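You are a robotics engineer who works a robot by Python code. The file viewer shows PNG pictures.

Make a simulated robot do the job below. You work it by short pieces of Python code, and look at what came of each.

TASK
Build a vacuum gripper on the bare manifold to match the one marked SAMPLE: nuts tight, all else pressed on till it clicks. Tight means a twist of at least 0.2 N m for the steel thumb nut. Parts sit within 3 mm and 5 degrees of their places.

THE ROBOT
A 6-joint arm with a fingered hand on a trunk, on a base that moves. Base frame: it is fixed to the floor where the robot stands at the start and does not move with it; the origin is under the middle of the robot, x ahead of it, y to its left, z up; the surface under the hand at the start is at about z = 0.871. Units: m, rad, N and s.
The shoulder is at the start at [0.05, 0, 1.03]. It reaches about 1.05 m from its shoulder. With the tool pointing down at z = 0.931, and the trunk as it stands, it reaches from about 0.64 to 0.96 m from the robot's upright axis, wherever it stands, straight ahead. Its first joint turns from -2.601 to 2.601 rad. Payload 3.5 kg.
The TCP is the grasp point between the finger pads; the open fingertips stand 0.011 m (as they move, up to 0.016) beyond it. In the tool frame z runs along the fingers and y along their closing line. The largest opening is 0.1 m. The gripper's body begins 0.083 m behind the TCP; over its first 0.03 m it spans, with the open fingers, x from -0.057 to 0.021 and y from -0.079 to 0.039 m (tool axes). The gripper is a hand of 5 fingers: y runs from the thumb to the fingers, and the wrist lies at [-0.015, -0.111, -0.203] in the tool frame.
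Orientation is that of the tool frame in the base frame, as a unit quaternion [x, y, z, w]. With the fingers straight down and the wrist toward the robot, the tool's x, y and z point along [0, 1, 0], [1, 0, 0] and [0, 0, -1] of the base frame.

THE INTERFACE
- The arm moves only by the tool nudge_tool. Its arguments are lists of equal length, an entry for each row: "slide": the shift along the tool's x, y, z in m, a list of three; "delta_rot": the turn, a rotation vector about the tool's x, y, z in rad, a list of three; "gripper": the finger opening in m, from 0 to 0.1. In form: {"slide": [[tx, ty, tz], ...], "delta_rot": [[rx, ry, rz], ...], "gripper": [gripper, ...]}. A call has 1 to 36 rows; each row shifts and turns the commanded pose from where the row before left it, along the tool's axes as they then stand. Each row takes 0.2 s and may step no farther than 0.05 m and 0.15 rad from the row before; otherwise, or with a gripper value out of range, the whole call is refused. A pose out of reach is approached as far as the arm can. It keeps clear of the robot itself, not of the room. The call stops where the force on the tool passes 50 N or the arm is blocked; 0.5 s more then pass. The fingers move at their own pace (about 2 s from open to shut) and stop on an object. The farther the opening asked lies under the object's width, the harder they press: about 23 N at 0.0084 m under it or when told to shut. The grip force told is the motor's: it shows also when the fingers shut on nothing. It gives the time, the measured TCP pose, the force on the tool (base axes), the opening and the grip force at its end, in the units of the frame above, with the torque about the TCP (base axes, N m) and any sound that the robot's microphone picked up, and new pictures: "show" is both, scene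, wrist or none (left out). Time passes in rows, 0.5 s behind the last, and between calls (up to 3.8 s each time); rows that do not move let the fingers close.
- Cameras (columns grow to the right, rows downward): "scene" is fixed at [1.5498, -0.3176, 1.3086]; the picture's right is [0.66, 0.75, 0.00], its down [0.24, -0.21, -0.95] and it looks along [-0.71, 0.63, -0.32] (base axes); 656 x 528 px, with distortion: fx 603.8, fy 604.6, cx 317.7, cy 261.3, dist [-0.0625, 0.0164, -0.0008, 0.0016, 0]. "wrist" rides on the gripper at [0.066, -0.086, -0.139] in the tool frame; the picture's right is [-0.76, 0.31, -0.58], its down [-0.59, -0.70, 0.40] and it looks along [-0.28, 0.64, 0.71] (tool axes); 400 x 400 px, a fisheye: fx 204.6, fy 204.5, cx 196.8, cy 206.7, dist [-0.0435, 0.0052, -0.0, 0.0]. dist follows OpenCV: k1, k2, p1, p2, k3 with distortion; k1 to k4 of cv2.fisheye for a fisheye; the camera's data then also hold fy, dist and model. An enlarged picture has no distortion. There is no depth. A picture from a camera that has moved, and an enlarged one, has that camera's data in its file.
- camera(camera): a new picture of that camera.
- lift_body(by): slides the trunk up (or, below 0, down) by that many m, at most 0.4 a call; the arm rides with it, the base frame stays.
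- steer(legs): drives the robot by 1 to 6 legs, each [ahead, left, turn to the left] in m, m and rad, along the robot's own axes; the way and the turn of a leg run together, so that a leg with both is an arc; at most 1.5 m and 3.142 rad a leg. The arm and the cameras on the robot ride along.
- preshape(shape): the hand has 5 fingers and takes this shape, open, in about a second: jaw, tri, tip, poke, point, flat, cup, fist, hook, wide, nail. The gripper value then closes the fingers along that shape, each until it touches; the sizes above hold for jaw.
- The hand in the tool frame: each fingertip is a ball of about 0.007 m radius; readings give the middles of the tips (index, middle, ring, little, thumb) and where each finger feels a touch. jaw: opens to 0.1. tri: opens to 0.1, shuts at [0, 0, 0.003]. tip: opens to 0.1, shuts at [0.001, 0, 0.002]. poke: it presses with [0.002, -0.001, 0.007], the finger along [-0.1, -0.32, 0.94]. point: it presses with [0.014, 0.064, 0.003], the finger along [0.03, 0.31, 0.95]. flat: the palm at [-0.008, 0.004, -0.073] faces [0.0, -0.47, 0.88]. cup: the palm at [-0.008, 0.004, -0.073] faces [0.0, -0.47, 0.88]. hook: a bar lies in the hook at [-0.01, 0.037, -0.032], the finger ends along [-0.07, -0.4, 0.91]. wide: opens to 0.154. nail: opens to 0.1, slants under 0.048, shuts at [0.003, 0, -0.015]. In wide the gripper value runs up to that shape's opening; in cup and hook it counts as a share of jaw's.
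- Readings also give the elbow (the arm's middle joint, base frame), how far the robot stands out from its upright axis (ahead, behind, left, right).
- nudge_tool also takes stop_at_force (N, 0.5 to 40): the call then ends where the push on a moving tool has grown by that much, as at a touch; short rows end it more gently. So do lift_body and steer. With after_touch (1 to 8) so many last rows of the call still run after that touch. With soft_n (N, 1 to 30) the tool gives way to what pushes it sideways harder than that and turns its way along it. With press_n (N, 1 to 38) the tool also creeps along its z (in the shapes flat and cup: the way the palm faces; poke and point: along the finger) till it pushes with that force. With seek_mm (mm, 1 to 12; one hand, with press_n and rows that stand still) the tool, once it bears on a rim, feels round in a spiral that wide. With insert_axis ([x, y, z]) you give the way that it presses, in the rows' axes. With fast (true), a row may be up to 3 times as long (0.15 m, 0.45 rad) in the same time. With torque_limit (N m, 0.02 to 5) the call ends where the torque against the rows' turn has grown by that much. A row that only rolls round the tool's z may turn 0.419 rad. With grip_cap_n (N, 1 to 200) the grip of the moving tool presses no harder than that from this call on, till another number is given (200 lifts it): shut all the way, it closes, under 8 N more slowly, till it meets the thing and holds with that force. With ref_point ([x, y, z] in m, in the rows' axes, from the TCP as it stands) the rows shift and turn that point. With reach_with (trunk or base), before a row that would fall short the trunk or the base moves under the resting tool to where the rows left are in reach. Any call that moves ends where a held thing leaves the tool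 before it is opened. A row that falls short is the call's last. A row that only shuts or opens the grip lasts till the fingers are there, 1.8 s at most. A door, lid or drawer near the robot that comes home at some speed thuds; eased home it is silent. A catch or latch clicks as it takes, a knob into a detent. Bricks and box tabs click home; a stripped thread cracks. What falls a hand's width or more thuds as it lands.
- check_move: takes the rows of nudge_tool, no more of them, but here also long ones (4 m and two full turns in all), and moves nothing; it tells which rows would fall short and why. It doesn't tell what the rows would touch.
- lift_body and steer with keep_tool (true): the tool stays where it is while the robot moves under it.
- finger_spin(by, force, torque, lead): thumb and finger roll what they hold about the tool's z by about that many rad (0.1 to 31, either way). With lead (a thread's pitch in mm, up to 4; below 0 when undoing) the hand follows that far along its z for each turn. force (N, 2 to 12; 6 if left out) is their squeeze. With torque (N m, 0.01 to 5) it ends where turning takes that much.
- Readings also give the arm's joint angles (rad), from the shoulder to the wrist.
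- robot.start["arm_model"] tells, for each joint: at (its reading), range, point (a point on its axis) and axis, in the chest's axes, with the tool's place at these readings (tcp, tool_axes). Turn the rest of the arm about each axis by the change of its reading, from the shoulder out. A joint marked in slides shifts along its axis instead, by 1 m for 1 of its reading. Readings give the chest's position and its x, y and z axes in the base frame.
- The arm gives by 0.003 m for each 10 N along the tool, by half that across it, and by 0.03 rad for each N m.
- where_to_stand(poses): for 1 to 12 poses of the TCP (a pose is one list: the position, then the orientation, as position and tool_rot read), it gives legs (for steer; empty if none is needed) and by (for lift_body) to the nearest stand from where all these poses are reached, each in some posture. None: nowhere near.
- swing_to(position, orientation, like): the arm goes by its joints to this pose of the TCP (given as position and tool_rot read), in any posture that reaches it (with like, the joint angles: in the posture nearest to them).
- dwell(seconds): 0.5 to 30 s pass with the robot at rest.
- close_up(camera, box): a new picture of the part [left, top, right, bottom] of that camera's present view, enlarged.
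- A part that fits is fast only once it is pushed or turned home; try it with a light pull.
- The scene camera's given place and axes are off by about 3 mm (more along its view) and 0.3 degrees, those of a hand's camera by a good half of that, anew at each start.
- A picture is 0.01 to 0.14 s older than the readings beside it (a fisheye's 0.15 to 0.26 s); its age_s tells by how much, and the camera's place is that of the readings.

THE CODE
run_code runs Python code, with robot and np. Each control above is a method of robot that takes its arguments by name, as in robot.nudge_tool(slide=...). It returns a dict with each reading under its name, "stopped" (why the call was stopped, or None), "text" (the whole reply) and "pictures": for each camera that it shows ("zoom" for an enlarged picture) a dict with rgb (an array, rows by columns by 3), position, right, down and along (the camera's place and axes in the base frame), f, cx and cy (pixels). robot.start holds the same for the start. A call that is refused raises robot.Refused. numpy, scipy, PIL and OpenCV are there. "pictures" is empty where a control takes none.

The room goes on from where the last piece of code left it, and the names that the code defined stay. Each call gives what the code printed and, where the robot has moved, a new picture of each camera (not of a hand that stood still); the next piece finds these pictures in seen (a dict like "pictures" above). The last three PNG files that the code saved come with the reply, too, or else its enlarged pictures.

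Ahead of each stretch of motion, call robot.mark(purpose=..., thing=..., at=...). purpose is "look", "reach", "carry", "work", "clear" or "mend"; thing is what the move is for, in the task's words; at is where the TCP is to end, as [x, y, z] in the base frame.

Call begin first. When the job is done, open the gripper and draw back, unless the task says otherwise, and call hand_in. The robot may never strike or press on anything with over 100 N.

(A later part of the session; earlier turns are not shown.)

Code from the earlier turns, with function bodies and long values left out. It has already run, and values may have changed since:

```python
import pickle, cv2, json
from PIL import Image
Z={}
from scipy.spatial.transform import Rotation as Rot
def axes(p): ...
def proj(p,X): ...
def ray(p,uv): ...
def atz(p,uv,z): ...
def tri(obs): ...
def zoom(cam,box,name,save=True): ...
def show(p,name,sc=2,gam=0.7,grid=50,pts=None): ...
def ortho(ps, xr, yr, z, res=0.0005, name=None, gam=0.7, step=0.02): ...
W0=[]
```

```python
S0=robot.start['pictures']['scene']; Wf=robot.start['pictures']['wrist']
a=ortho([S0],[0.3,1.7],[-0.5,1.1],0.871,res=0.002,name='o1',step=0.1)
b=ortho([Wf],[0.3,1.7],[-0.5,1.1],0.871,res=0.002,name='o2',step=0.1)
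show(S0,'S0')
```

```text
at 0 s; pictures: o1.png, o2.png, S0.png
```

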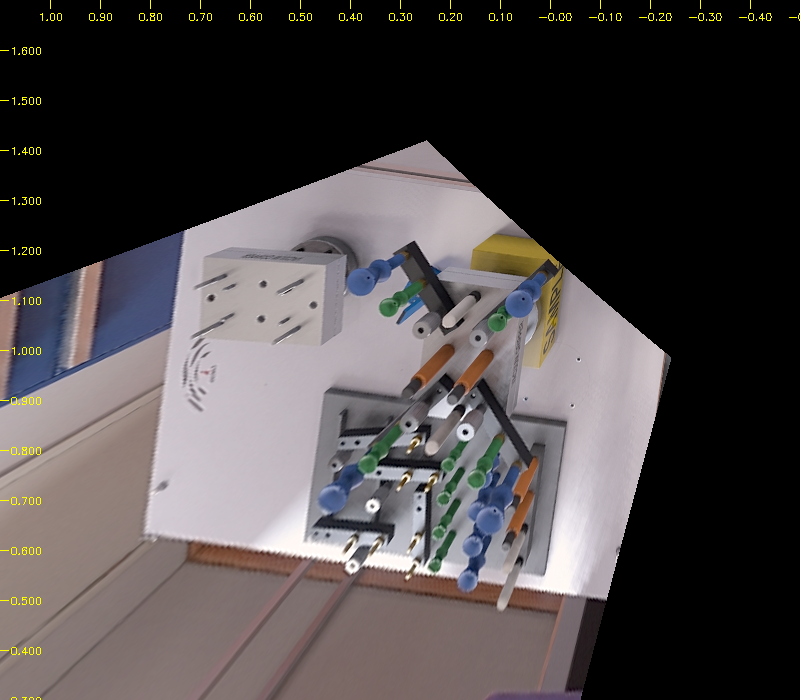

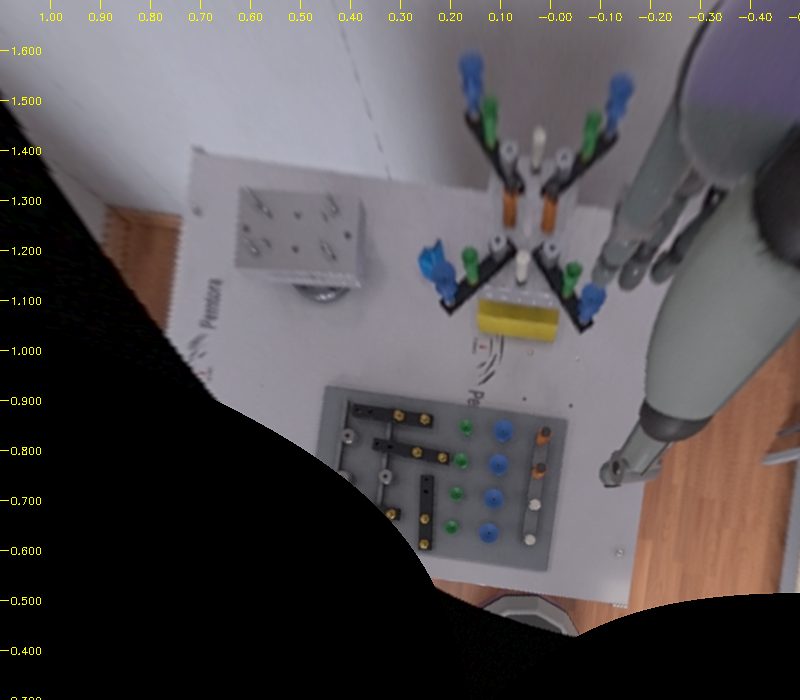

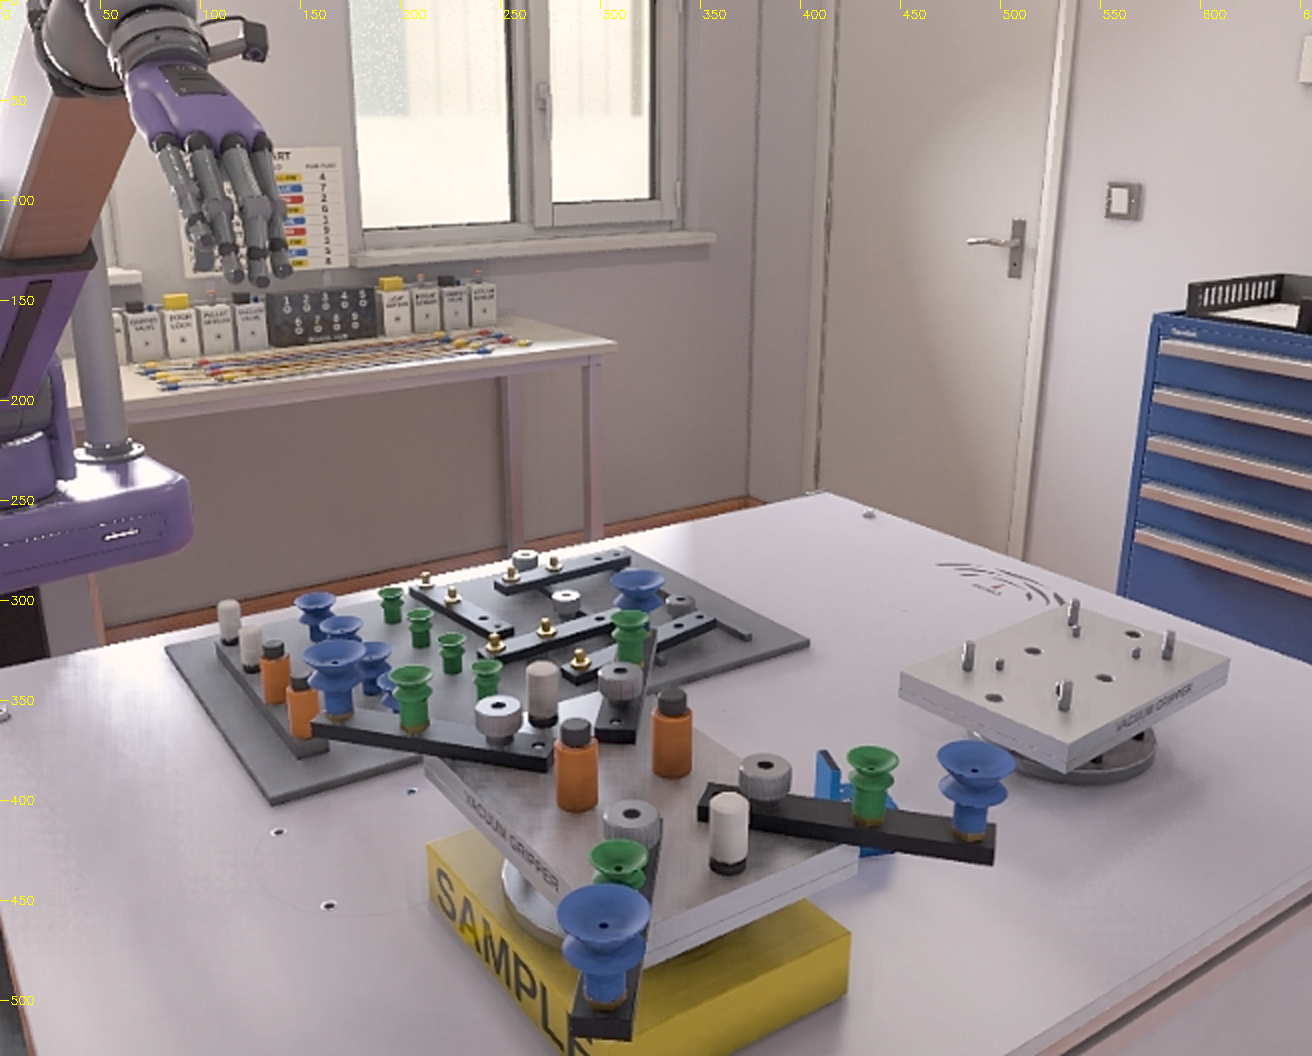

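```python
def Rdown(psi):
    # tool y points along heading psi, z straight down
    y=np.array([np.cos(psi),np.sin(psi),0]); z=np.array([0,0,-1.]); x=np.cross(y,z)
    return np.stack([x,y,z],1)
def pose(p,psi): return [float(v) for v in p]+[float(v) for v in Rot.from_matrix(Rdown(psi)).as_quat()]
D=np.deg2rad
def wts(ps):
    try:
        r=robot.where_to_stand(poses=ps); print(r['text'])
    except Exception as e: print('ERR',e)
wts([pose([1.29,0.58,0.97],0)])
wts([pose([1.29,0.58,0.97],0),pose([1.26,0.30,0.97],0)])
wts([pose([1.16,0.45,0.97],0)])
wts([pose([1.26,0.30,0.97],D(-60)),pose([0.82,0.02,0.92],D(-90))])
wts([pose([1.26,0.30,0.97],D(-60)),pose([0.82,0.1,0.92],D(-90))])
wts([pose([1.26,0.30,0.97],D(-60)),pose([0.82,0.18,0.92],D(-90))])
wts([pose([1.16,0.45,0.97],D(-90)),pose([0.82,0.3,0.92],D(-90))])
zoom('scene',[480,380,656,528],'e1'); zoom('scene',[0,230,250,528],'e2'); zoom('scene',[380,120,656,380],'e3')
```

```text
legs: [[0.825, 1.125, 0.0]]
by: 0.0
legs: None
by: None
legs: None
by: None
legs: None
by: None
legs: None
by: None
legs: None
by: None
legs: [[0.825, 1.125, 0.0]]
by: 0.0
at 0 s; pictures: scene, wrist, e1.png, e2.png, e3.png
```

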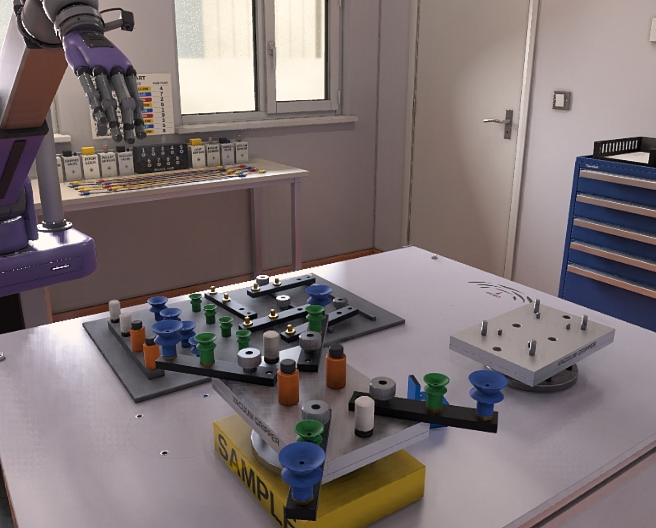

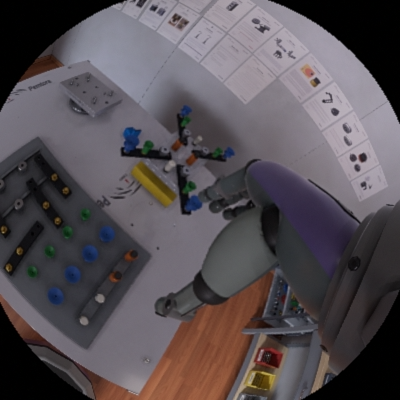

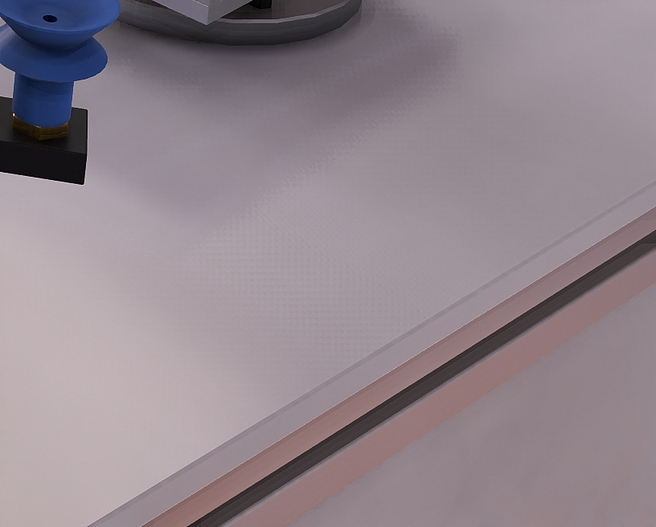

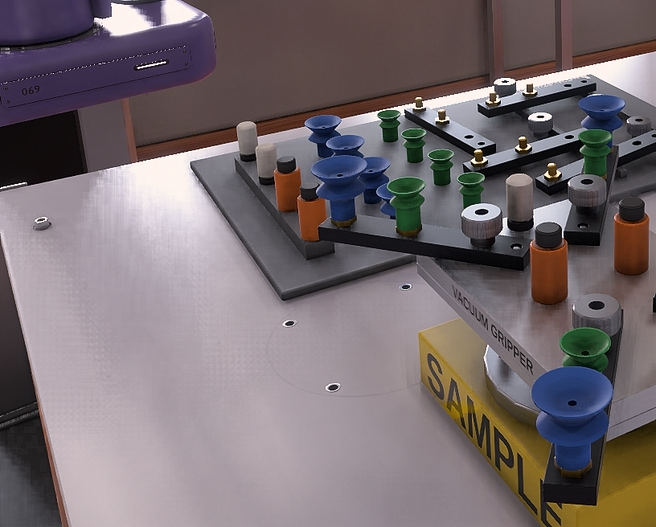

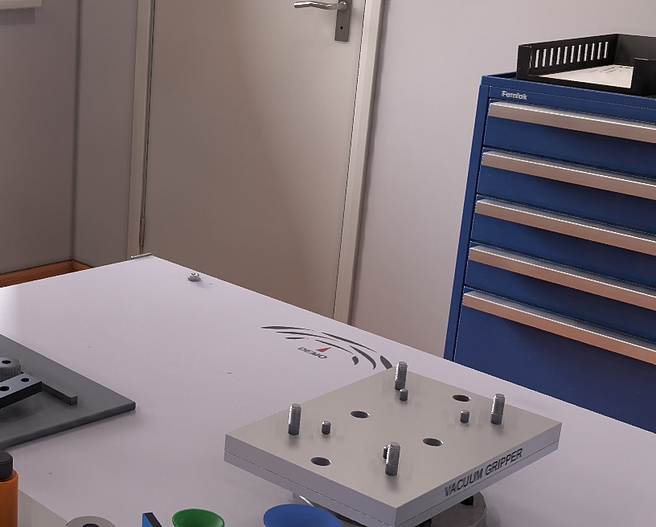

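```python
def u2(u,v,sc=2): return ((u+.5)/sc-.5,(v+.5)/sc-.5)
ss1,ss2,ws1,sm1,sm2,wm1,st1,st2,st3=[Z[k] for k in 'ss1 ss2 ws1 sm1 sm2 wm1 st1 st2 st3'.split()]
print('sample')
pairs={'nutNL':((760,154),(301,545)),'nutNR':((146,330),(651,897)),'nutFR':((816,875),(948,563)),'valveL':((1021,272),(567,375)),'valveR':((536,420),(810,626)),'silN':((366,131),(419,771)),'pinNR':((347,531),(571,851)),'pinNL':((738,410),(360,639))}
P={}
for k,(a,b) in pairs.items():
    P[k],e=tri([(ss1,u2(*a)),(ws1,u2(*b,3))]); print(k,P[k],e)
for k,(a,b) in {'nutFL':((327,387),(656,255)),'silF':((190,521),(860,353)),'greenFLhole':((734,405),(640,32))}.items():
    P[k],e=tri([(ss2,u2(*a)),(ws1,u2(*b,3))]); print(k,P[k],e)
print('manifold')
mp={'sNR':(sm1,(474,370),(819,815)),'sFR':(sm1,(1051,598),(1001,762)),'sNL':(sm2,(324,63),(419,446)),'sFL':(sm2,(887,251),(651,429)),
'pNR':(sm1,(653,470),(801,793)),'pNL':(sm2,(336,219),(522,539)),'pFL':(sm2,(690,343),(660,524)),
'hR':(sm1,(620,699),(964,893)),'hN':(sm1,(850,424),(654,697)),'hF':(sm2,(501,521),(802,666)),'hL':(sm2,(669,267),(478,450)),
'cNR':(sm1,(64,537),(851,992)),'cFR':(sm1,(1066,975),(1137,885)),'cFL':(sm2,(1249,409),(620,394)),'cNL':(sm2,(279,84),(199,417))}
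M0={}
for k,(p,a,b) in mp.items():
    M0[k],e=tri([(p,u2(*a)),(wm1,u2(*b,3))]); print(k,M0[k],e)
ortho(W0,[0.58,0.92],[0.15,0.48],0.892,res=0.0003,name='o_tray2')
```

```text
sample
nutNL [1.0656 0.1012 1.0044] [0.41, 0.41]
nutNR [1.0546 0.0217 1.0043] [0.1, 0.1]
nutFR [1.1857 0.0036 1.0049] [0.19, 0.19]
valveL [1.1287 0.0836 1.0188] [0.75, 0.75]
valveR [1.1206 0.0239 1.0189] [0.66, 0.66]
silN [1.0373 0.0654 1.0084] [0.31, 0.31]
pinNR [1.074  0.0338 0.9832] [0.12, 0.12]
pinNL [1.0811 0.0842 0.9832] [0.3, 0.3]
nutFL [1.1964 0.0833 1.0049] [0.42, 0.42]
silF [1.2125 0.0409 1.0094] [0.27, 0.27]
greenFLhole [1.2406 0.1111 1.0109] [0.78, 0.78]
manifold
sNR [1.1165 0.3896 0.9536] [0.31, 0.31]
sFR [1.1969 0.3837 0.9542] [0.62, 0.62]
sNL [1.126  0.5213 0.9546] [1.23, 1.23]
sFL [1.206  0.5158 0.9547] [1.17, 1.17]
pNR [1.1327 0.4062 0.9411] [0.82, 0.82]
pNL [1.1397 0.5025 0.9412] [0.92, 0.92]
pFL [1.19   0.4992 0.9411] [0.61, 0.61]
hR [1.1561 0.3638 0.9331] [0.96, 0.96]
hN [1.1321 0.454  0.9328] [1.04, 1.04]
hF [1.192  0.4501 0.933 ] [1.01, 1.01]
hL [1.168  0.5402 0.9329] [1.23, 1.23]
cNR [1.0855 0.3521 0.9324] [0.88, 0.88]
cFR [1.2247 0.3422 0.9325] [0.31, 0.31]
cFL [1.2389 0.552  0.933 ] [1.12, 1.12]
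cNL [1.0996 0.5613 0.9328] [1.49, 1.49]
at 0 s; pictures: o_tray2.png
```

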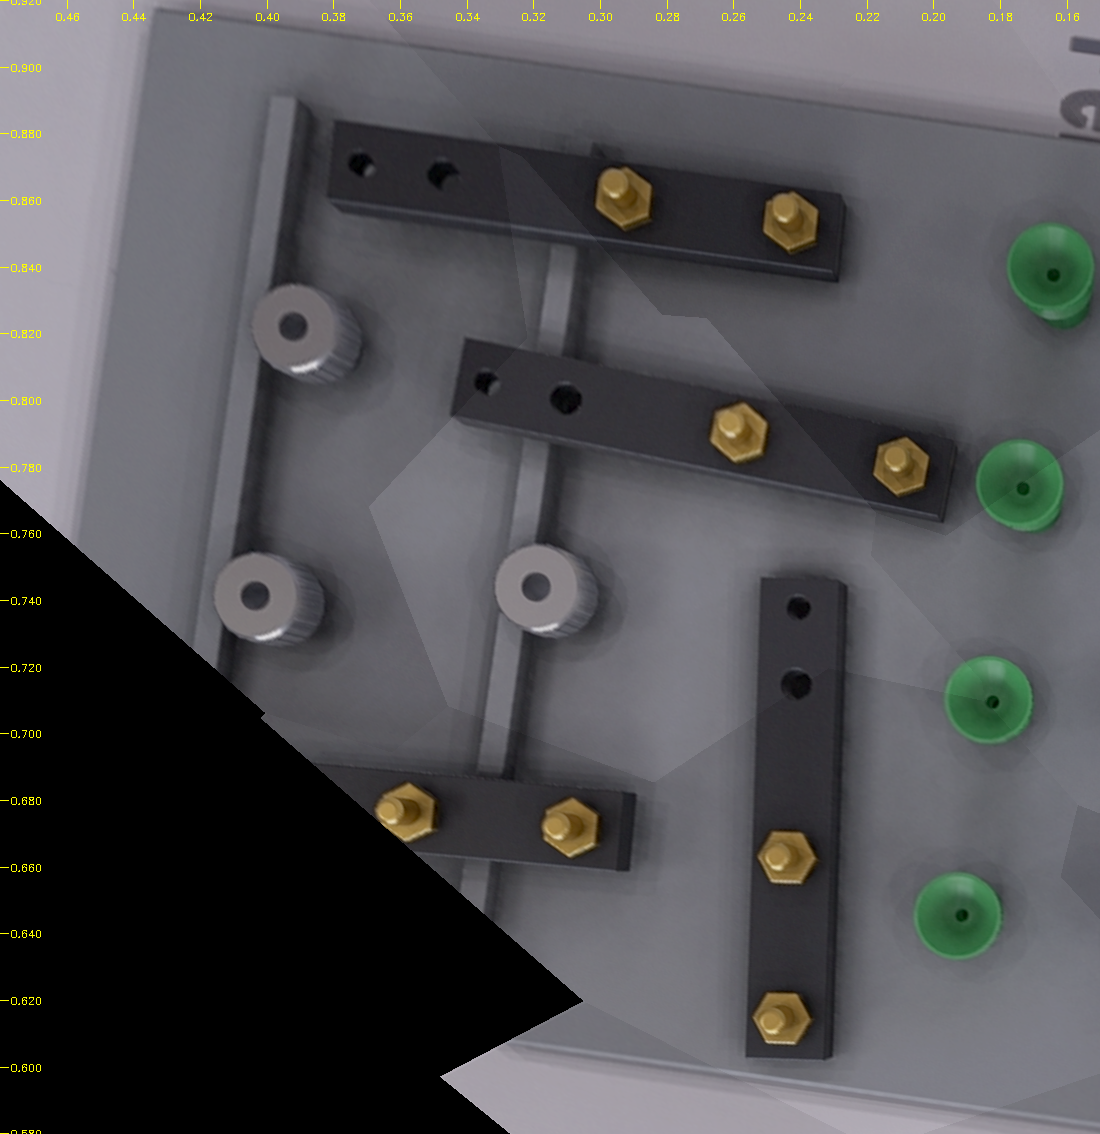

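```python
def o2px(u,v,xr1=0.92,yr1=0.48,res=0.0003,z=0.892): return np.array([xr1-v*res,yr1-u*res,z])
def tri_o(p,a,o):
    X=o2px(*o); return tri([(p,u2(*a)),(Wf,proj(Wf,X))])
T0={}
for k,(p,a,o) in {'Apin':(st2,(763,538),(798,607)),'Astud':(st2,(678,491),(796,684)),'An1':(st2,(492,308),(776,858)),'An2':(st2,(334,224),(772,1020)),
 'Bstud':(st3,(352,448),(566,398)),'Bn1':(st2,(1048,498),(732,423)),'Bn2':(st2,(743,587),(897,459)),
 'Cpin':(st3,(854,440),(362,164)),'Cstud':(st3,(748,483),(443,174)),'Cn2':(st3,(250,607),(787,206)),
 'Dn1':(st2,(1097,121),(391,811)),'Dn2':(st2,(842,183),(556,826)),
 'N1':(st3,(760,349),(293,326)),'N3':(st2,(1170,353),(536,587)),
 'G1':(st2,(128,332),(958,915)),'G2':(st2,(298,467),(988,699)),'G3':(st2,(486,613),(1020,483)),'G4':(st2,(692,776),(1050,265))}.items():
    T0[k],e=tri_o(p,a,o); print(k,T0[k],e)
def o1px(u,v): return np.array([0.92-v*0.0005,0.40-u*0.0005,0.88])
for k,(p,a,o) in {'B1':(st1,(752,185),(557,572)),'B2':(st1,(904,326),(576,436)),'S1':(st1,(232,201),(720,596)),'S2':(st1,(365,350),(741,458)),'V1':(st1,(502,439),(765,314)),'V2':(st1,(664,617),(785,172))}.items():
    T0[k],e=tri([(p,u2(*a)),(Wf,proj(Wf,o1px(*o)))]); print(k,T0[k],e)
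for k,(p,a,o) in {'trayNR':(S0,(166,649),(782,718)),'trayFR':(S0,(273,799),(865,128))}.items():
    print(k,tri([(p,u2(*a)),(Wf,proj(Wf,o1px(*o)))]))
# profiles of sample parts: view on a vertical plane through the axis
def side(p,c,hw,z0,z1,res=0.0001):
    o=np.array(p['position']); d=c[:2]-o[:2]; d/=np.linalg.norm(d); r=np.array([d[1],-d[0],0])
    ss=np.arange(-hw,hw,res); zs=np.arange(z1,z0,-res); S_,Z_=np.meshgrid(ss,zs)
    Pp=np.array([c[0],c[1],0])+S_[...,None]*r+Z_[...,None]*np.array([0,0,1.])
    uv=proj(p,Pp).astype(np.float32); im=cv2.remap(p['rgb'],uv[...,0],uv[...,1],cv2.INTER_CUBIC)
    im=(255*(im/255.)**0.7).astype(np.uint8)
    for z in np.arange(np.ceil(z0/0.005)*0.005,z1,0.005):
        v=int(round((z1-z)/res)); cv2.line(im,(0,v),(10,v),(255,255,0),1); cv2.putText(im,'%.3f'%z,(12,v+4),0,0.35,(255,255,0),1)
    for s_ in np.arange(-0.02,0.021,0.005):
        u=int(round((s_+hw)/res)); cv2.line(im,(u,0),(u,14 if abs(s_)<1e-6 else 7),(255,255,0),1)
    return im
row=[side(st2,T0['G2'],0.022,0.868,0.945),side(st1,T0['B1'],0.024,0.868,0.945),side(st2,T0['N3'],0.022,0.868,0.945)]
Image.fromarray(np.hstack(row)).save('p1.png')
row=[side(ss1,P['valveR'],0.018,0.96,1.035),side(ss2,P['silF'],0.018,0.96,1.035),side(ss1,P['nutNL'],0.018,0.96,1.035),side(ss2,P['greenFLhole'],0.018,0.96,1.035)]
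Image.fromarray(np.hstack(row)).save('p2.png')
row=[side(st1,T0['S1'],0.018,0.868,0.945),side(st1,T0['V1'],0.018,0.868,0.945),side(st2,T0['An1'],0.018,0.868,0.945),side(sm1,M0['sNR'],0.018,0.90,0.977)[:770]]
h=min(r.shape[0] for r in row); Image.fromarray(np.hstack([r[:h] for r in row])).save('p3.png')
```

```text
Apin [0.7385 0.2416 0.8866] [0.72, 0.72]
Astud [0.7152 0.2424 0.8865] [0.58, 0.58]
An1 [0.6624 0.2444 0.8998] [0.29, 0.29]
An2 [0.6147 0.2457 0.8999] [0.17, 0.17]
Bstud [0.7993 0.3081 0.8947] [0.86, 0.86]
Bn1 [0.7892 0.2557 0.9049] [0.18, 0.18]
Bn2 [0.7798 0.2086 0.9016] [0.04, 0.04]
Cpin [0.8659 0.3649 0.9014] [0.91, 0.91]
Cstud [0.8638 0.342  0.8994] [1.09, 1.09]
Cn2 [0.8535 0.2405 0.9029] [0.02, 0.02]
Dn1 [0.6759 0.3532 0.9082] [0.29, 0.29]
Dn2 [0.6715 0.3053 0.9081] [0.45, 0.45]
N1 [0.8194 0.3871 0.8983] [0.99, 0.99]
N3 [0.7425 0.3157 0.8976] [0.77, 0.77]
G1 [0.6458 0.1898 0.9053] [0.11, 0.11]
G2 [0.7086 0.1808 0.9053] [0.3, 0.3]
G3 [0.7715 0.1716 0.9058] [0.12, 0.12]
G4 [0.8346 0.1625 0.9063] [0.47, 0.47]
B1 [0.6356 0.1199 0.912 ] [0.09, 0.09]
B2 [0.6989 0.1109 0.9122] [0.12, 0.12]
S1 [0.6254 0.0456 0.9266] [0.02, 0.02]
S2 [0.6879 0.0364 0.9264] [0.42, 0.42]
V1 [0.7505 0.0273 0.937 ] [0.38, 0.38]
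V2 [0.813  0.0184 0.9371] [0.26, 0.26]
trayNR (array([0.5602, 0.009 , 0.8732]), [1.32, 1.32])
trayFR (array([ 0.8579, -0.0324,  0.8764]), [1.1, 1.1])
at 0 s; pictures: p1.png, p2.png, p3.png
```

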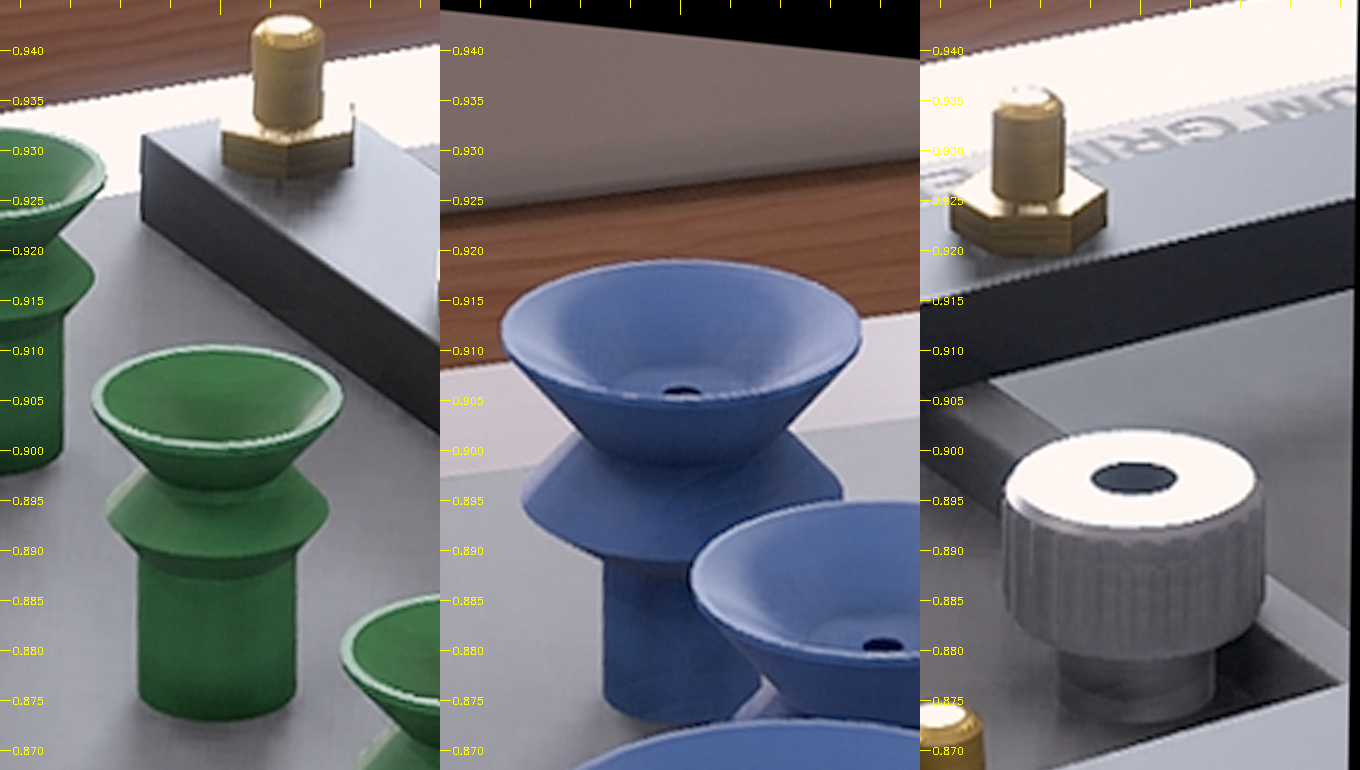

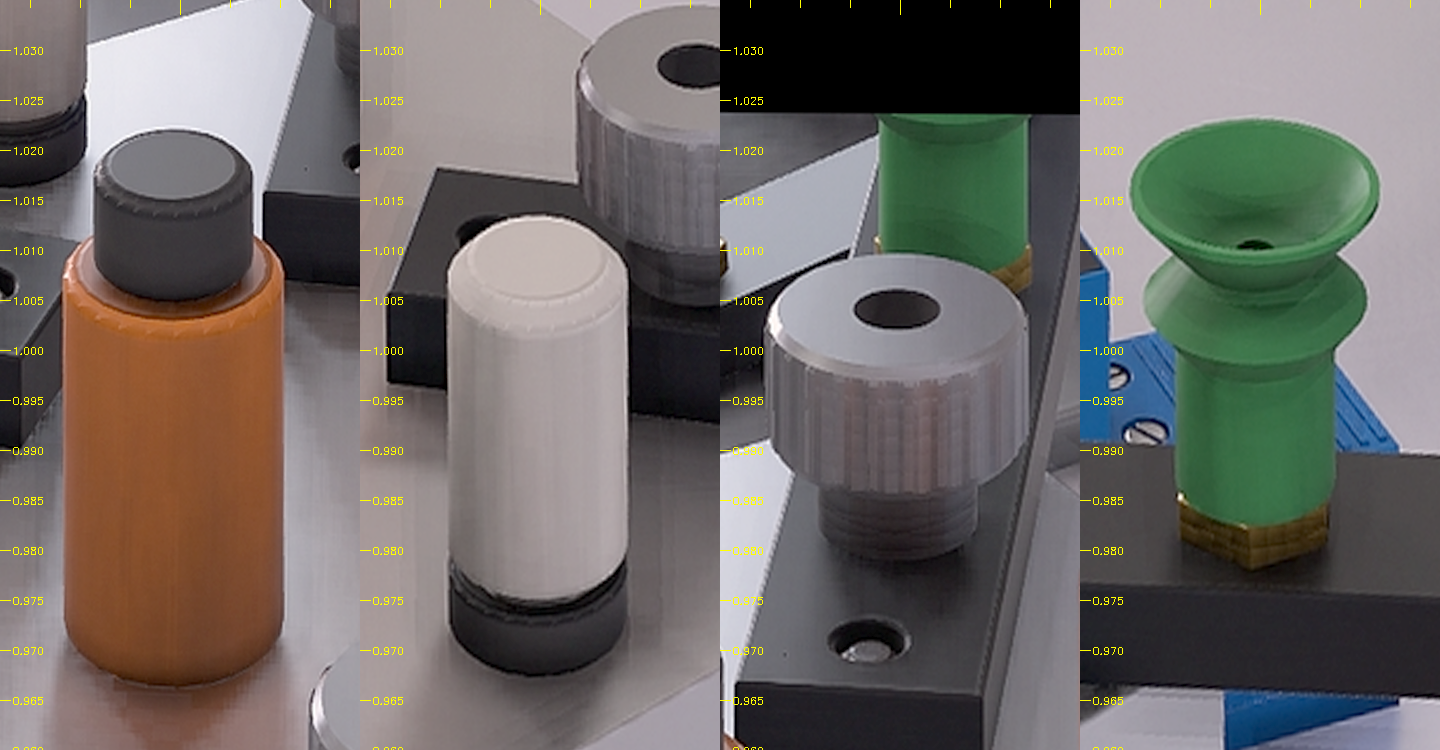

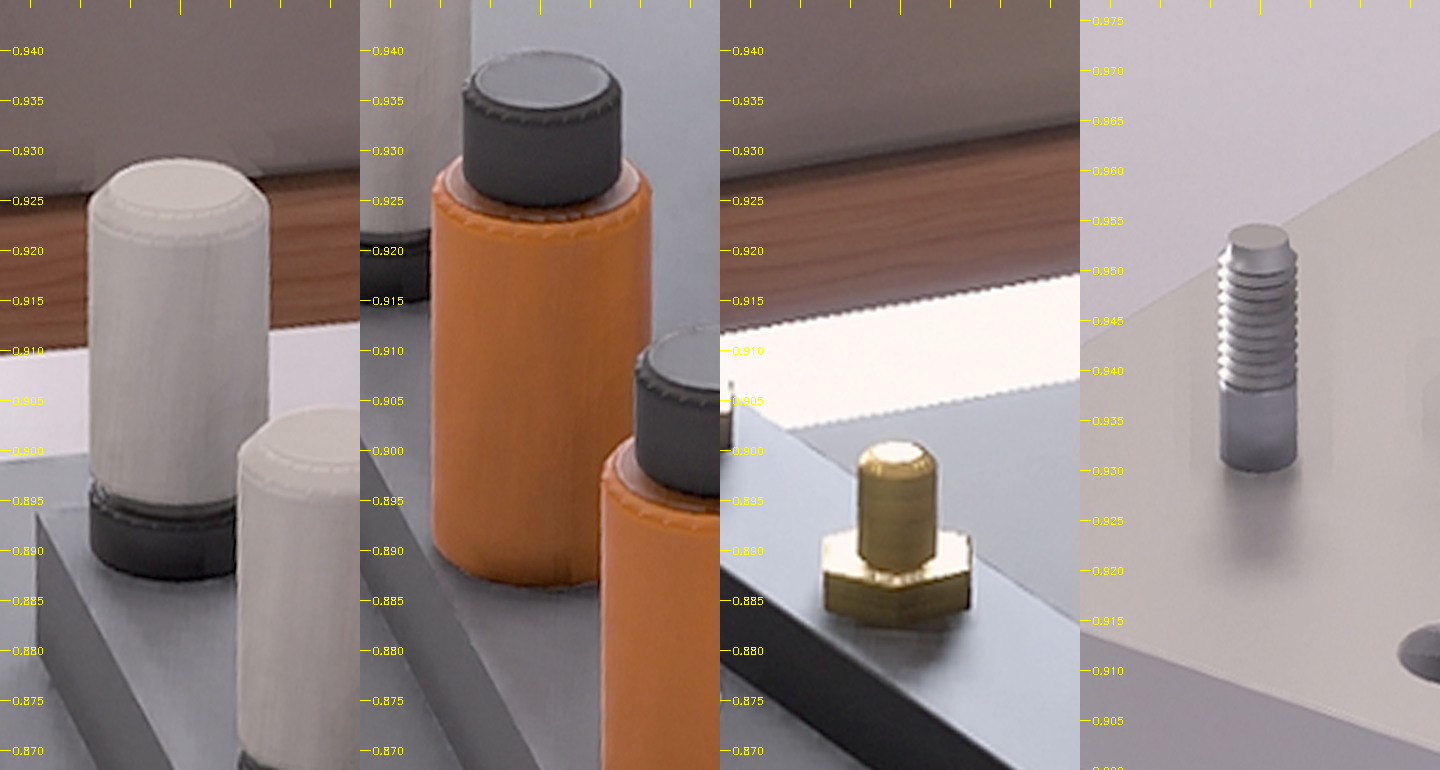

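```python
print('room corner',atz(S0,u2(752,500),0.08),'baseboard',atz(S0,u2(110,630),0.08),atz(S0,u2(620,518),0.08),'door bottom',atz(S0,u2(812,497),0.0))
for z in (0.75,0.9,1.0,1.1): print('cab top-left',z,atz(S0,u2(1155,316),z),atz(S0,u2(1311,334),z),' bench',atz(S0,u2(617,343),z))
e3=Z['e3'];e2=Z['e2']
cNL=atz(e3,(152,254),0.871); print('table corner NL',cNL, atz(e3,(655,433),0.871), 'near edge',atz(e2,(0,188),0.871),atz(e2,(655,54),0.871))
print('from wrist: far-left corner',atz(wm1,u2(545,175,3),0.871),atz(wm1,u2(0,116,3),0.871))
# arm model
am=robot.start['arm_model']
AT=np.array(am['at']); RG=np.array(am['range']); PT=np.array(am['point']); AX=np.array(am['axis']); TC=np.array(am['tcp']); TA=np.array(am['tool_axes']).T
def fk(q):
    Rm=np.eye(3); t=np.zeros(3)
    for i in range(7):
        d=q[i]-AT[i]
        if i==2: continue
        a=AX[i]/np.linalg.norm(AX[i])
        if am['slides'][i]: t=t+Rm@(a*d)
        else:
            Ri=Rot.from_rotvec(a*d).as_matrix(); t=t+Rm@(PT[i]-Ri@PT[i]); Rm=Rm@Ri
    return Rm@TC+t,Rm@TA
WR=TA.T@(PT[5]-TC); H7=TA.T@AX[6]; print(WR,H7)
def reach(C,h,zs,p,R):
    S=np.array([C[0]+0.049*np.cos(h),C[1]+0.049*np.sin(h),zs]); w=np.array(p)+R@WR; d=w-S; L=np.linalg.norm(d)
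    q6=np.arccos((R@H7)@d/L); return L,q6
print('L range',np.linalg.norm(PT[5]-PT[1])-AT[3],np.linalg.norm(PT[5]-PT[1])-AT[3]+RG[3][1])
```

```text
room corner [-1.1247  2.5879  0.08  ] baseboard [-1.451   0.5412  0.08  ] [-1.2754  2.1232  0.08  ] door bottom [-1.1781  2.9685  0.    ]
cab top-left 0.75 [-0.1411  3.3134  0.75  ] [0.3067 3.3481 0.75  ]  bench [-0.8572  1.7539  0.75  ]
cab top-left 0.9 [0.3129 2.3384 0.9   ] [0.6405 2.3638 0.9   ]  bench [-0.2109  1.1977  0.9   ]
cab top-left 1.0 [0.6156 1.6884 1.    ] [0.8631 1.7076 1.    ]  bench [0.22   0.8268 1.    ]
cab top-left 1.1 [0.9183 1.0383 1.1   ] [1.0856 1.0513 1.1   ]  bench [0.6509 0.456  1.1   ]
table corner NL [0.633  0.8157 0.871 ] [1.249  0.7304 0.871 ] near edge [ 0.4898 -0.1466  0.871 ] [0.6169 0.6094 0.871 ]
from wrist: far-left corner [1.4028 0.7143 0.871 ] [1.2163 0.7395 0.871 ]
[-0.015  -0.1112 -0.2029] [-0.      0.6018  0.7986]
L range 0.4800633741738418 0.8116733741738418
at 0 s; pictures: none, as the robot has not moved
```

```python
th=D(-8.1); U=np.array([np.cos(th),np.sin(th)]); V=np.array([-np.sin(th),np.cos(th)]); TC0=np.array([0.630,0.813])
def tb(u,v): return TC0+u*U+v*V
MC=np.array([1.1621,0.4521]); MA=D(-3.9); MZ=0.9328
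def mf(a,b,z=0): return np.array([MC[0]+a*np.cos(MA)-b*np.sin(MA),MC[1]+a*np.sin(MA)+b*np.cos(MA),MZ+z])
SG={'FL':(1,1),'FR':(1,-1),'NL':(-1,1),'NR':(-1,-1)}
def armpt(k,s,z=0):
    a,b=SG[k]; return mf(a*(0.0252+s*0.64),b*(0.0482+s*0.768),z)
def armdir(k):
    d=armpt(k,1)-armpt(k,0); return np.arctan2(d[1],d[0])
T0['B3']=T0['B2']+(T0['B2']-T0['B1']); T0['B4']=T0['B2']+2*(T0['B2']-T0['B1']); T0['N2']=np.array([0.739,0.3975,0.898]); T0['N4']=T0['N3']+(T0['N2']-T0['N1'])
def okyaws(C,h,zs,p):
    out=[]
    for a in range(-180,180,10):
        L,q6=reach(C,h,zs,p,Rdown(D(a)))
        if 0.485<L<0.808 and q6<1.98: out.append(a)
    rs=[]; 
    for a in out:
        if rs and a-rs[-1][1]==10: rs[-1][1]=a
        else: rs.append([a,a])
    return rs
for u in (0.12,0.2,0.28):
  for zs in (1.13,):
    C=tb(u,0.325); h=D(-98); print('--- u',u,C,zs)
    for k,p,dr in [('A',[0.698,0.243,0.885],178),('B',[0.796,0.292,0.89],-101),('C',[0.862,0.325,0.893],-95),('D',[0.679,0.39,0.89],-95)]+[(k,armpt(k,0.04,0.006),np.rad2deg(armdir(k))) for k in SG]:
        print(k,round(dr),[('i' if s<0 else 'ii',round(dr+s*90),np.round(reach(C,h,zs,p,Rdown(D(dr+s*90))),3)) for s in (-1,1)])
    for k in 'N1 N2 N3 N4 G1 G4 B1 B2 B3 B4'.split(): print(k,okyaws(C,h,zs,T0[k]),round(reach(C,h,zs,T0[k],Rdown(np.arctan2(*(T0[k][:2]-C)[::-1])))[0],3),end='; ')
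    print()
    for k in SG: print(k,[okyaws(C,h,zs,armpt(k,s,0.03)) for s in (0.023,0.076,0.124)])
```

```text
--- u 0.12 [0.7946 1.1178] 1.13
A 178 [('i', 88, array([0.942, 2.171])), ('ii', 268, array([0.723, 0.871]))]
B -101 [('i', -191, array([0.794, 1.737])), ('ii', -11, array([0.779, 1.498]))]
C -95 [('i', -185, array([0.763, 1.733])), ('ii', -5, array([0.751, 1.512]))]
D -95 [('i', -185, array([0.675, 1.582])), ('ii', -5, array([0.72 , 1.664]))]
FL 46 [('i', -44, array([0.585, 0.958])), ('ii', 136, array([0.801, 2.227]))]
FR -54 [('i', -144, array([0.799, 1.613])), ('ii', 36, array([0.847, 1.711]))]
NL 126 [('i', 36, array([0.661, 1.73 ])), ('ii', 216, array([0.615, 1.649]))]
NR -134 [('i', -224, array([0.862, 2.194])), ('ii', -44, array([0.667, 1.018]))]
N1 [[-180, 40], [150, 170]] 0.572; N2 [[-180, 30], [140, 170]] 0.563; N3 [[-180, 10], [150, 170]] 0.645; N4 [[-180, 0], [140, 170]] 0.643; G1 [[-140, -70]] 0.78; G4 [[-110, -70]] 0.797; B1 [] 0.851; B2 [] 0.852; B3 [] 0.857; B4 [] 0.866; 
FL [[[-170, 60]], [[-160, 70]], [[-160, 70]]]
FR [[[-150, 20]], [[-120, -10]], [[-90, -40]]]
NL [[[-170, 60]], [[-170, -80], [-50, 50]], [[-170, -120], [-10, 50]]]
NR [[[-180, 40]], [[-170, 20]], [[-160, 10]]]
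--- u 0.2 [0.8738 1.1066] 1.13
A 178 [('i', 88, array([0.941, 2.165])), ('ii', 268, array([0.727, 0.885]))]
B -101 [('i', -191, array([0.774, 1.679])), ('ii', -11, array([0.782, 1.56 ]))]
C -95 [('i', -185, array([0.736, 1.673])), ('ii', -5, array([0.748, 1.576]))]
D -95 [('i', -185, array([0.668, 1.51 ])), ('ii', -5, array([0.738, 1.727]))]
FL 46 [('i', -44, array([0.533, 0.979])), ('ii', 136, array([0.743, 2.221]))]
FR -54 [('i', -144, array([0.742, 1.57 ])), ('ii', 36, array([0.808, 1.761]))]
NL 126 [('i', 36, array([0.624, 1.796])), ('ii', 216, array([0.556, 1.595]))]
NR -134 [('i', -224, array([0.817, 2.174])), ('ii', -44, array([0.633, 1.057]))]
N1 [[-180, 30], [140, 170]] 0.562; N2 [[-180, 20], [140, 170]] 0.563; N3 [[-180, 0], [140, 170]] 0.642; N4 [[-180, -10], [140, 170]] 0.65; G1 [[-140, -80]] 0.785; G4 [[-130, -70]] 0.785; B1 [] 0.855; B2 [] 0.851; B3 [] 0.851; B4 [] 0.855; 
FL [[[-170, 60]], [[-170, 60]], [[-160, 70]]]
FR [[[-180, 40]], [[-150, 10]], [[-130, -10]]]
NL [[[-180, 50]], [[-180, -130], [-20, 50]], [[-170, -160], [10, 40]]]
NR [[[-180, 50]], [[-180, 40], [170, 170]], [[-180, 20], [170, 170]]]
--- u 0.28 [0.953  1.0953] 1.13
A 178 [('i', 88, array([0.947, 2.155])), ('ii', 268, array([0.74 , 0.908]))]
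B -101 [('i', -191, array([0.763, 1.617])), ('ii', -11, array([0.794, 1.62 ]))]
C -95 [('i', -185, array([0.718, 1.609])), ('ii', -5, array([0.754, 1.64 ]))]
D -95 [('i', -185, array([0.671, 1.439])), ('ii', -5, array([0.764, 1.786]))]
FL 46 [('i', -44, array([0.488, 1.014])), ('ii', 136, array([0.689, 2.209]))]
FR -54 [('i', -144, array([0.691, 1.52 ])), ('ii', 36, array([0.776, 1.815]))]
NL 126 [('i', 36, array([0.597, 1.867])), ('ii', 216, array([0.503, 1.528]))]
NR -134 [('i', -224, array([0.778, 2.148])), ('ii', -44, array([0.608, 1.107]))]
N1 [[-180, 20], [140, 170]] 0.562; N2 [[-180, 20], [130, 170]] 0.571; N3 [[-180, -10], [140, 170]] 0.649; N4 [[-180, -20], [140, 170]] 0.664; G1 [[-140, -100]] 0.798; G4 [[-140, -70]] 0.78; B1 [] 0.867; B2 [] 0.857; B3 [] 0.852; B4 [] 0.851; 
FL [[[-180, -90], [-50, 50]], [[-170, -100], [-30, 50]], [[-160, -110], [-20, 60]]]
FR [[[-180, 50]], [[-180, 30]], [[-160, 10]]]
NL [[[-180, -130], [-30, 40]], [[-180, -160], [0, 40]], [[-180, -180], [20, 30]]]
NR [[[-180, 40], [170, 170]], [[-180, 40], [170, 170]], [[-180, 30], [160, 170]]]
at 0 s; pictures: none, as the robot has not moved
```

```python
LOG=[]
def st(r,short=False):
    global last
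    last=r; LOG.append({k:v for k,v in r.items() if k!='pictures'})
    R=Rot.from_quat(r['tool_rot']).as_matrix()
    print('t',r['clock'],'p',r['position'],'psi %.2f'%np.rad2deg(np.arctan2(R[1,1],R[0,1])),'z',np.round(R[:,2],4),'F',r['ft_force'],'M',r['moment'],'op',r['opening'],'gf',r['grasp_force'],'stopped',r['stopped'])
    if not short:
        print({k:v for k,v in r.items() if k not in ('pictures','text','clock','position','tool_rot','ft_force','moment','opening','grasp_force','stopped','chest axes','stands out','elbow')})
    return r
robot.mark(purpose='reach',thing='arm',at=[0.698,0.243,0.885])
r=st(robot.preshape(shape='tri'))
r=st(robot.steer(legs=[[0.14,0.88,-0.14]])); print(r['text'])
```

```text
t 0.9 p [0.7427, 0.0319, 1.2192] psi -0.00 z [-0.0028 -0.0028 -1.    ] F [0.3, 0.2, -0.4] M [-0.02, -0.07, 0.01] op 0.0998 gf 0.2 stopped None
{'shape': 'tri', 'fingertips': [[0.009, 0.0553, 0.0003], [-0.009, 0.0566, 0.0037], [-0.0241, -0.0144, -0.0341], [-0.035, -0.0129, -0.0407], [0.0004, -0.0573, 0.003]], 'joint angles': [-0.026, 2.164, 0.0, 0.222, -0.017, -1.52, 0.023], 'trunk travel left (down, up)': [-0.525, 0.185], 'robot x, y, heading': [0.0017, -0.0002, 0.003], 'chest position': [-0.0, 0.0007, 1.0298]}
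t 5.5 p [0.9415, 0.7915, 1.2197] psi -8.11 z [-0.0017 -0.0041 -1.    ] F [0.5, -0.1, 0.6] M [0.01, 0.01, 0.03] op 0.0998 gf 0.1 stopped None
{'shape': 'tri', 'fingertips': [[0.009, 0.0553, 0.0003], [-0.009, 0.0566, 0.0037], [-0.0247, -0.0178, -0.0398], [-0.0324, -0.0146, -0.049], [0.0004, -0.0573, 0.003]], 'joint angles': [-0.026, 2.164, 0.0, 0.222, -0.016, -1.52, 0.021], 'trunk travel left (down, up)': [-0.525, 0.185], 'robot x, y, heading': [0.199, 0.8661, -0.142], 'chest position': [0.2022, 0.8678, 1.0296]}
clock: 5.5
position: [0.9415, 0.7915, 1.2197]
tool_rot: [0.755, 0.655, -0.002, 0.001]
ft_force: [0.5, -0.1, 0.6]
moment: [0.01, 0.01, 0.03]
opening: 0.0998
grasp_force: 0.1
shape: tri
fingertips: [[0.009, 0.0553, 0.0003], [-0.009, 0.0566, 0.0037], [-0.0247, -0.0178, -0.0398], [-0.0324, -0.0146, -0.049], [0.0004, -0.0573, 0.003]]
joint angles: [-0.026, 2.164, 0.0, 0.222, -0.016, -1.52, 0.021]
elbow: [0.7443, 0.8008, 1.3678]
trunk travel left (down, up): [-0.525, 0.185]
robot x, y, heading: [0.199, 0.8661, -0.142]
stands out: [0.814, 0.324, 0.31, 0.31]
chest position: [0.2022, 0.8678, 1.0296]
chest axes: [[0.9898, -0.1422, -0.0009], [0.1422, 0.9898, -0.001], [0.001, 0.0009, 1.0]]
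at 5 s; pictures: scene, wrist
```

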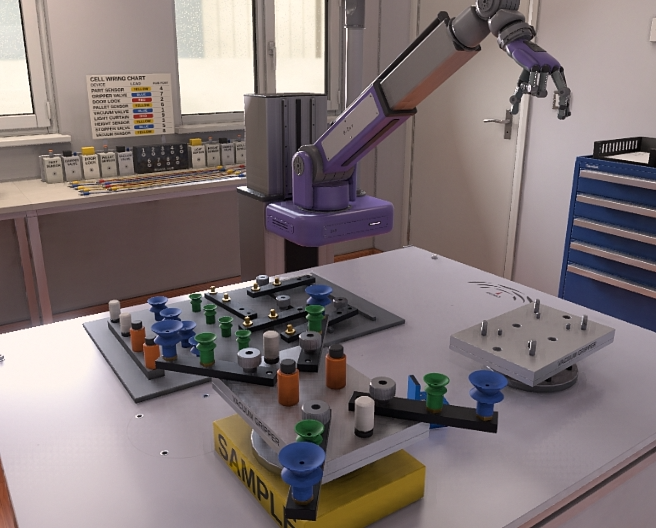

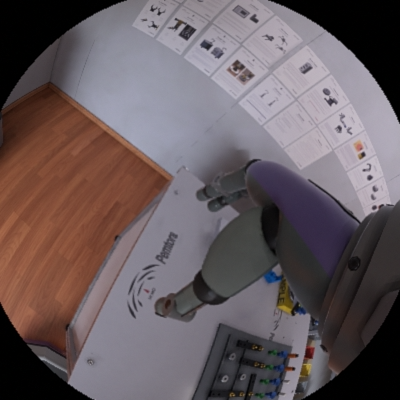

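```python
W1=seen['wrist']; S1=seen['scene']
ortho([W1],[0.3,1.7],[0.5,1.9],0.0,res=0.002,name='o1',step=0.1)
zoom('scene',[485,30,595,125],'h1'); show(Z['h1'],'h1',sc=1)
zoom('wrist',[40,150,200,390],'h2'); show(Z['h2'],'h2',sc=2)
W1z={}
for nm,b in {'a':[195,320,265,390],'b':[235,325,305,395],'c':[150,150,220,220],'d':[50,310,120,380]}.items(): W1z[nm]=zoom('wrist',b,'w1'+nm,False)
print({k:v for k,v in W1.items() if k!='rgb'})
```

```text
{'position': array([0.8656, 0.8677, 1.3573]), 'right': array([ 0.1982, -0.792 ,  0.5774]), 'down': array([-0.7799, -0.4843, -0.3965]), 'along': array([ 0.5937, -0.3717, -0.7136]), 'f': 204.6, 'cx': 196.8, 'cy': 206.7, 'fy': 204.5, 'dist': array([-0.0435,  0.0052, -0.    ,  0.    ]), 'model': 'fisheye', 'age_s': 0.213}
at 5 s; pictures: o1.png, h1.png, h2.png
```

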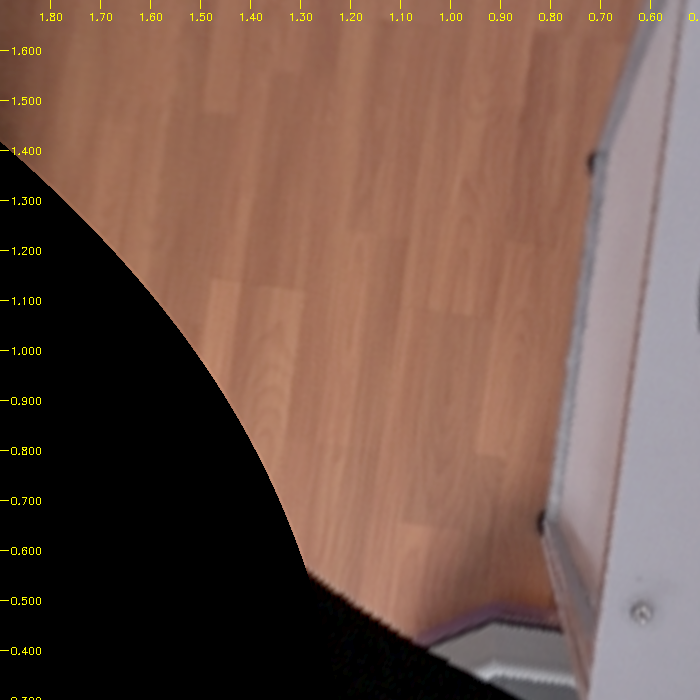

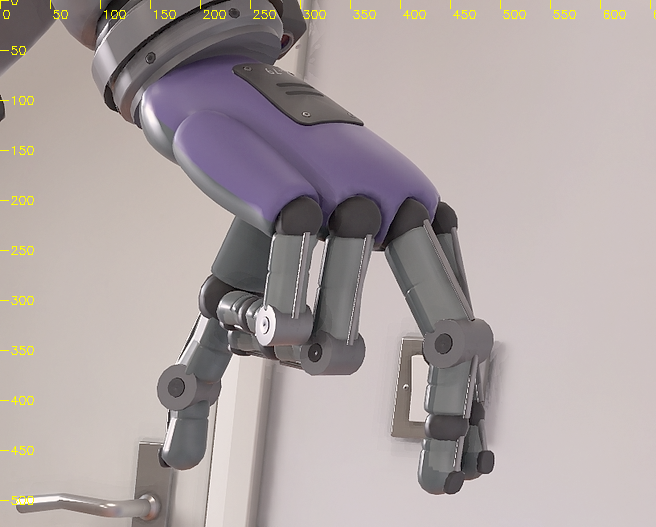

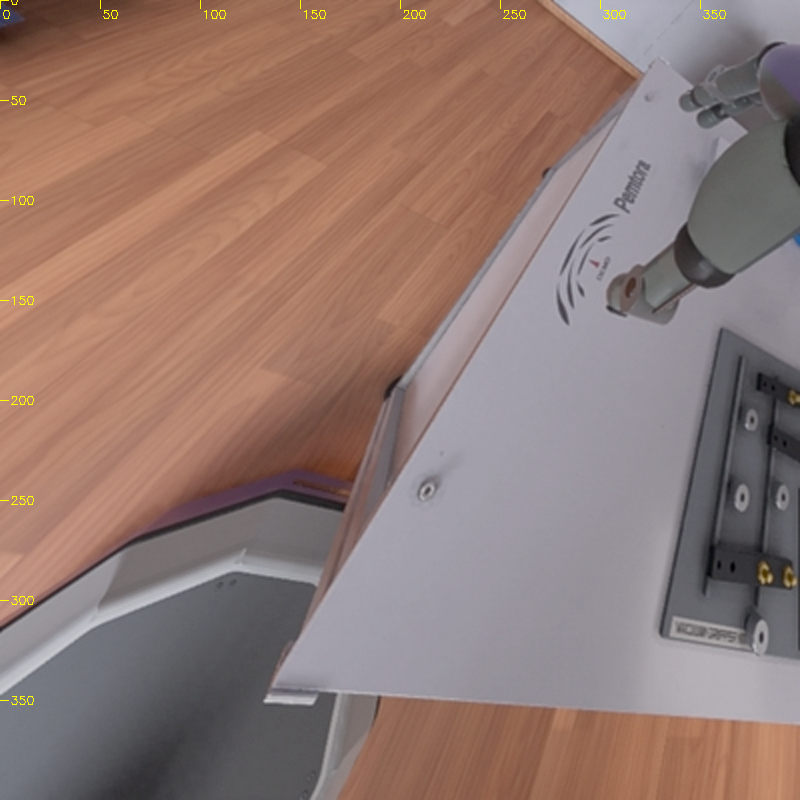

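```python
robot.mark(purpose='reach',thing='arm',at=[0.698,0.243,0.885])
r=st(robot.steer(legs=[[0.0,0.682,-1.5708],[0.098,0.15,0.0]]))
C=np.array(r['robot x, y, heading'][:2]); print((C-TC0)@U,(C-TC0)@V, r['stands out'])
```

```text
t 11.0 p [0.7617, 0.3798, 1.2196] psi -97.45 z [-0.0019  0.0021 -1.    ] F [-0.2, -0.6, 0.2] M [-0.01, 0.01, 0.01] op 0.0998 gf 0.1 stopped None
{'shape': 'tri', 'fingertips': [[0.009, 0.0553, 0.0003], [-0.009, 0.0566, 0.0037], [-0.0247, -0.0178, -0.0398], [-0.0324, -0.0146, -0.049], [0.0004, -0.0573, 0.003]], 'joint angles': [-0.026, 2.164, 0.0, 0.222, -0.017, -1.52, 0.021], 'trunk travel left (down, up)': [-0.525, 0.185], 'robot x, y, heading': [0.8299, 1.1199, -1.703], 'chest position': [0.8309, 1.1195, 1.0301], 'cut short': 'leg 1'}
0.1546631410958957 0.33200441681753423 [0.815, 0.333, 0.31, 0.31]
at 11 s; pictures: scene, wrist
```

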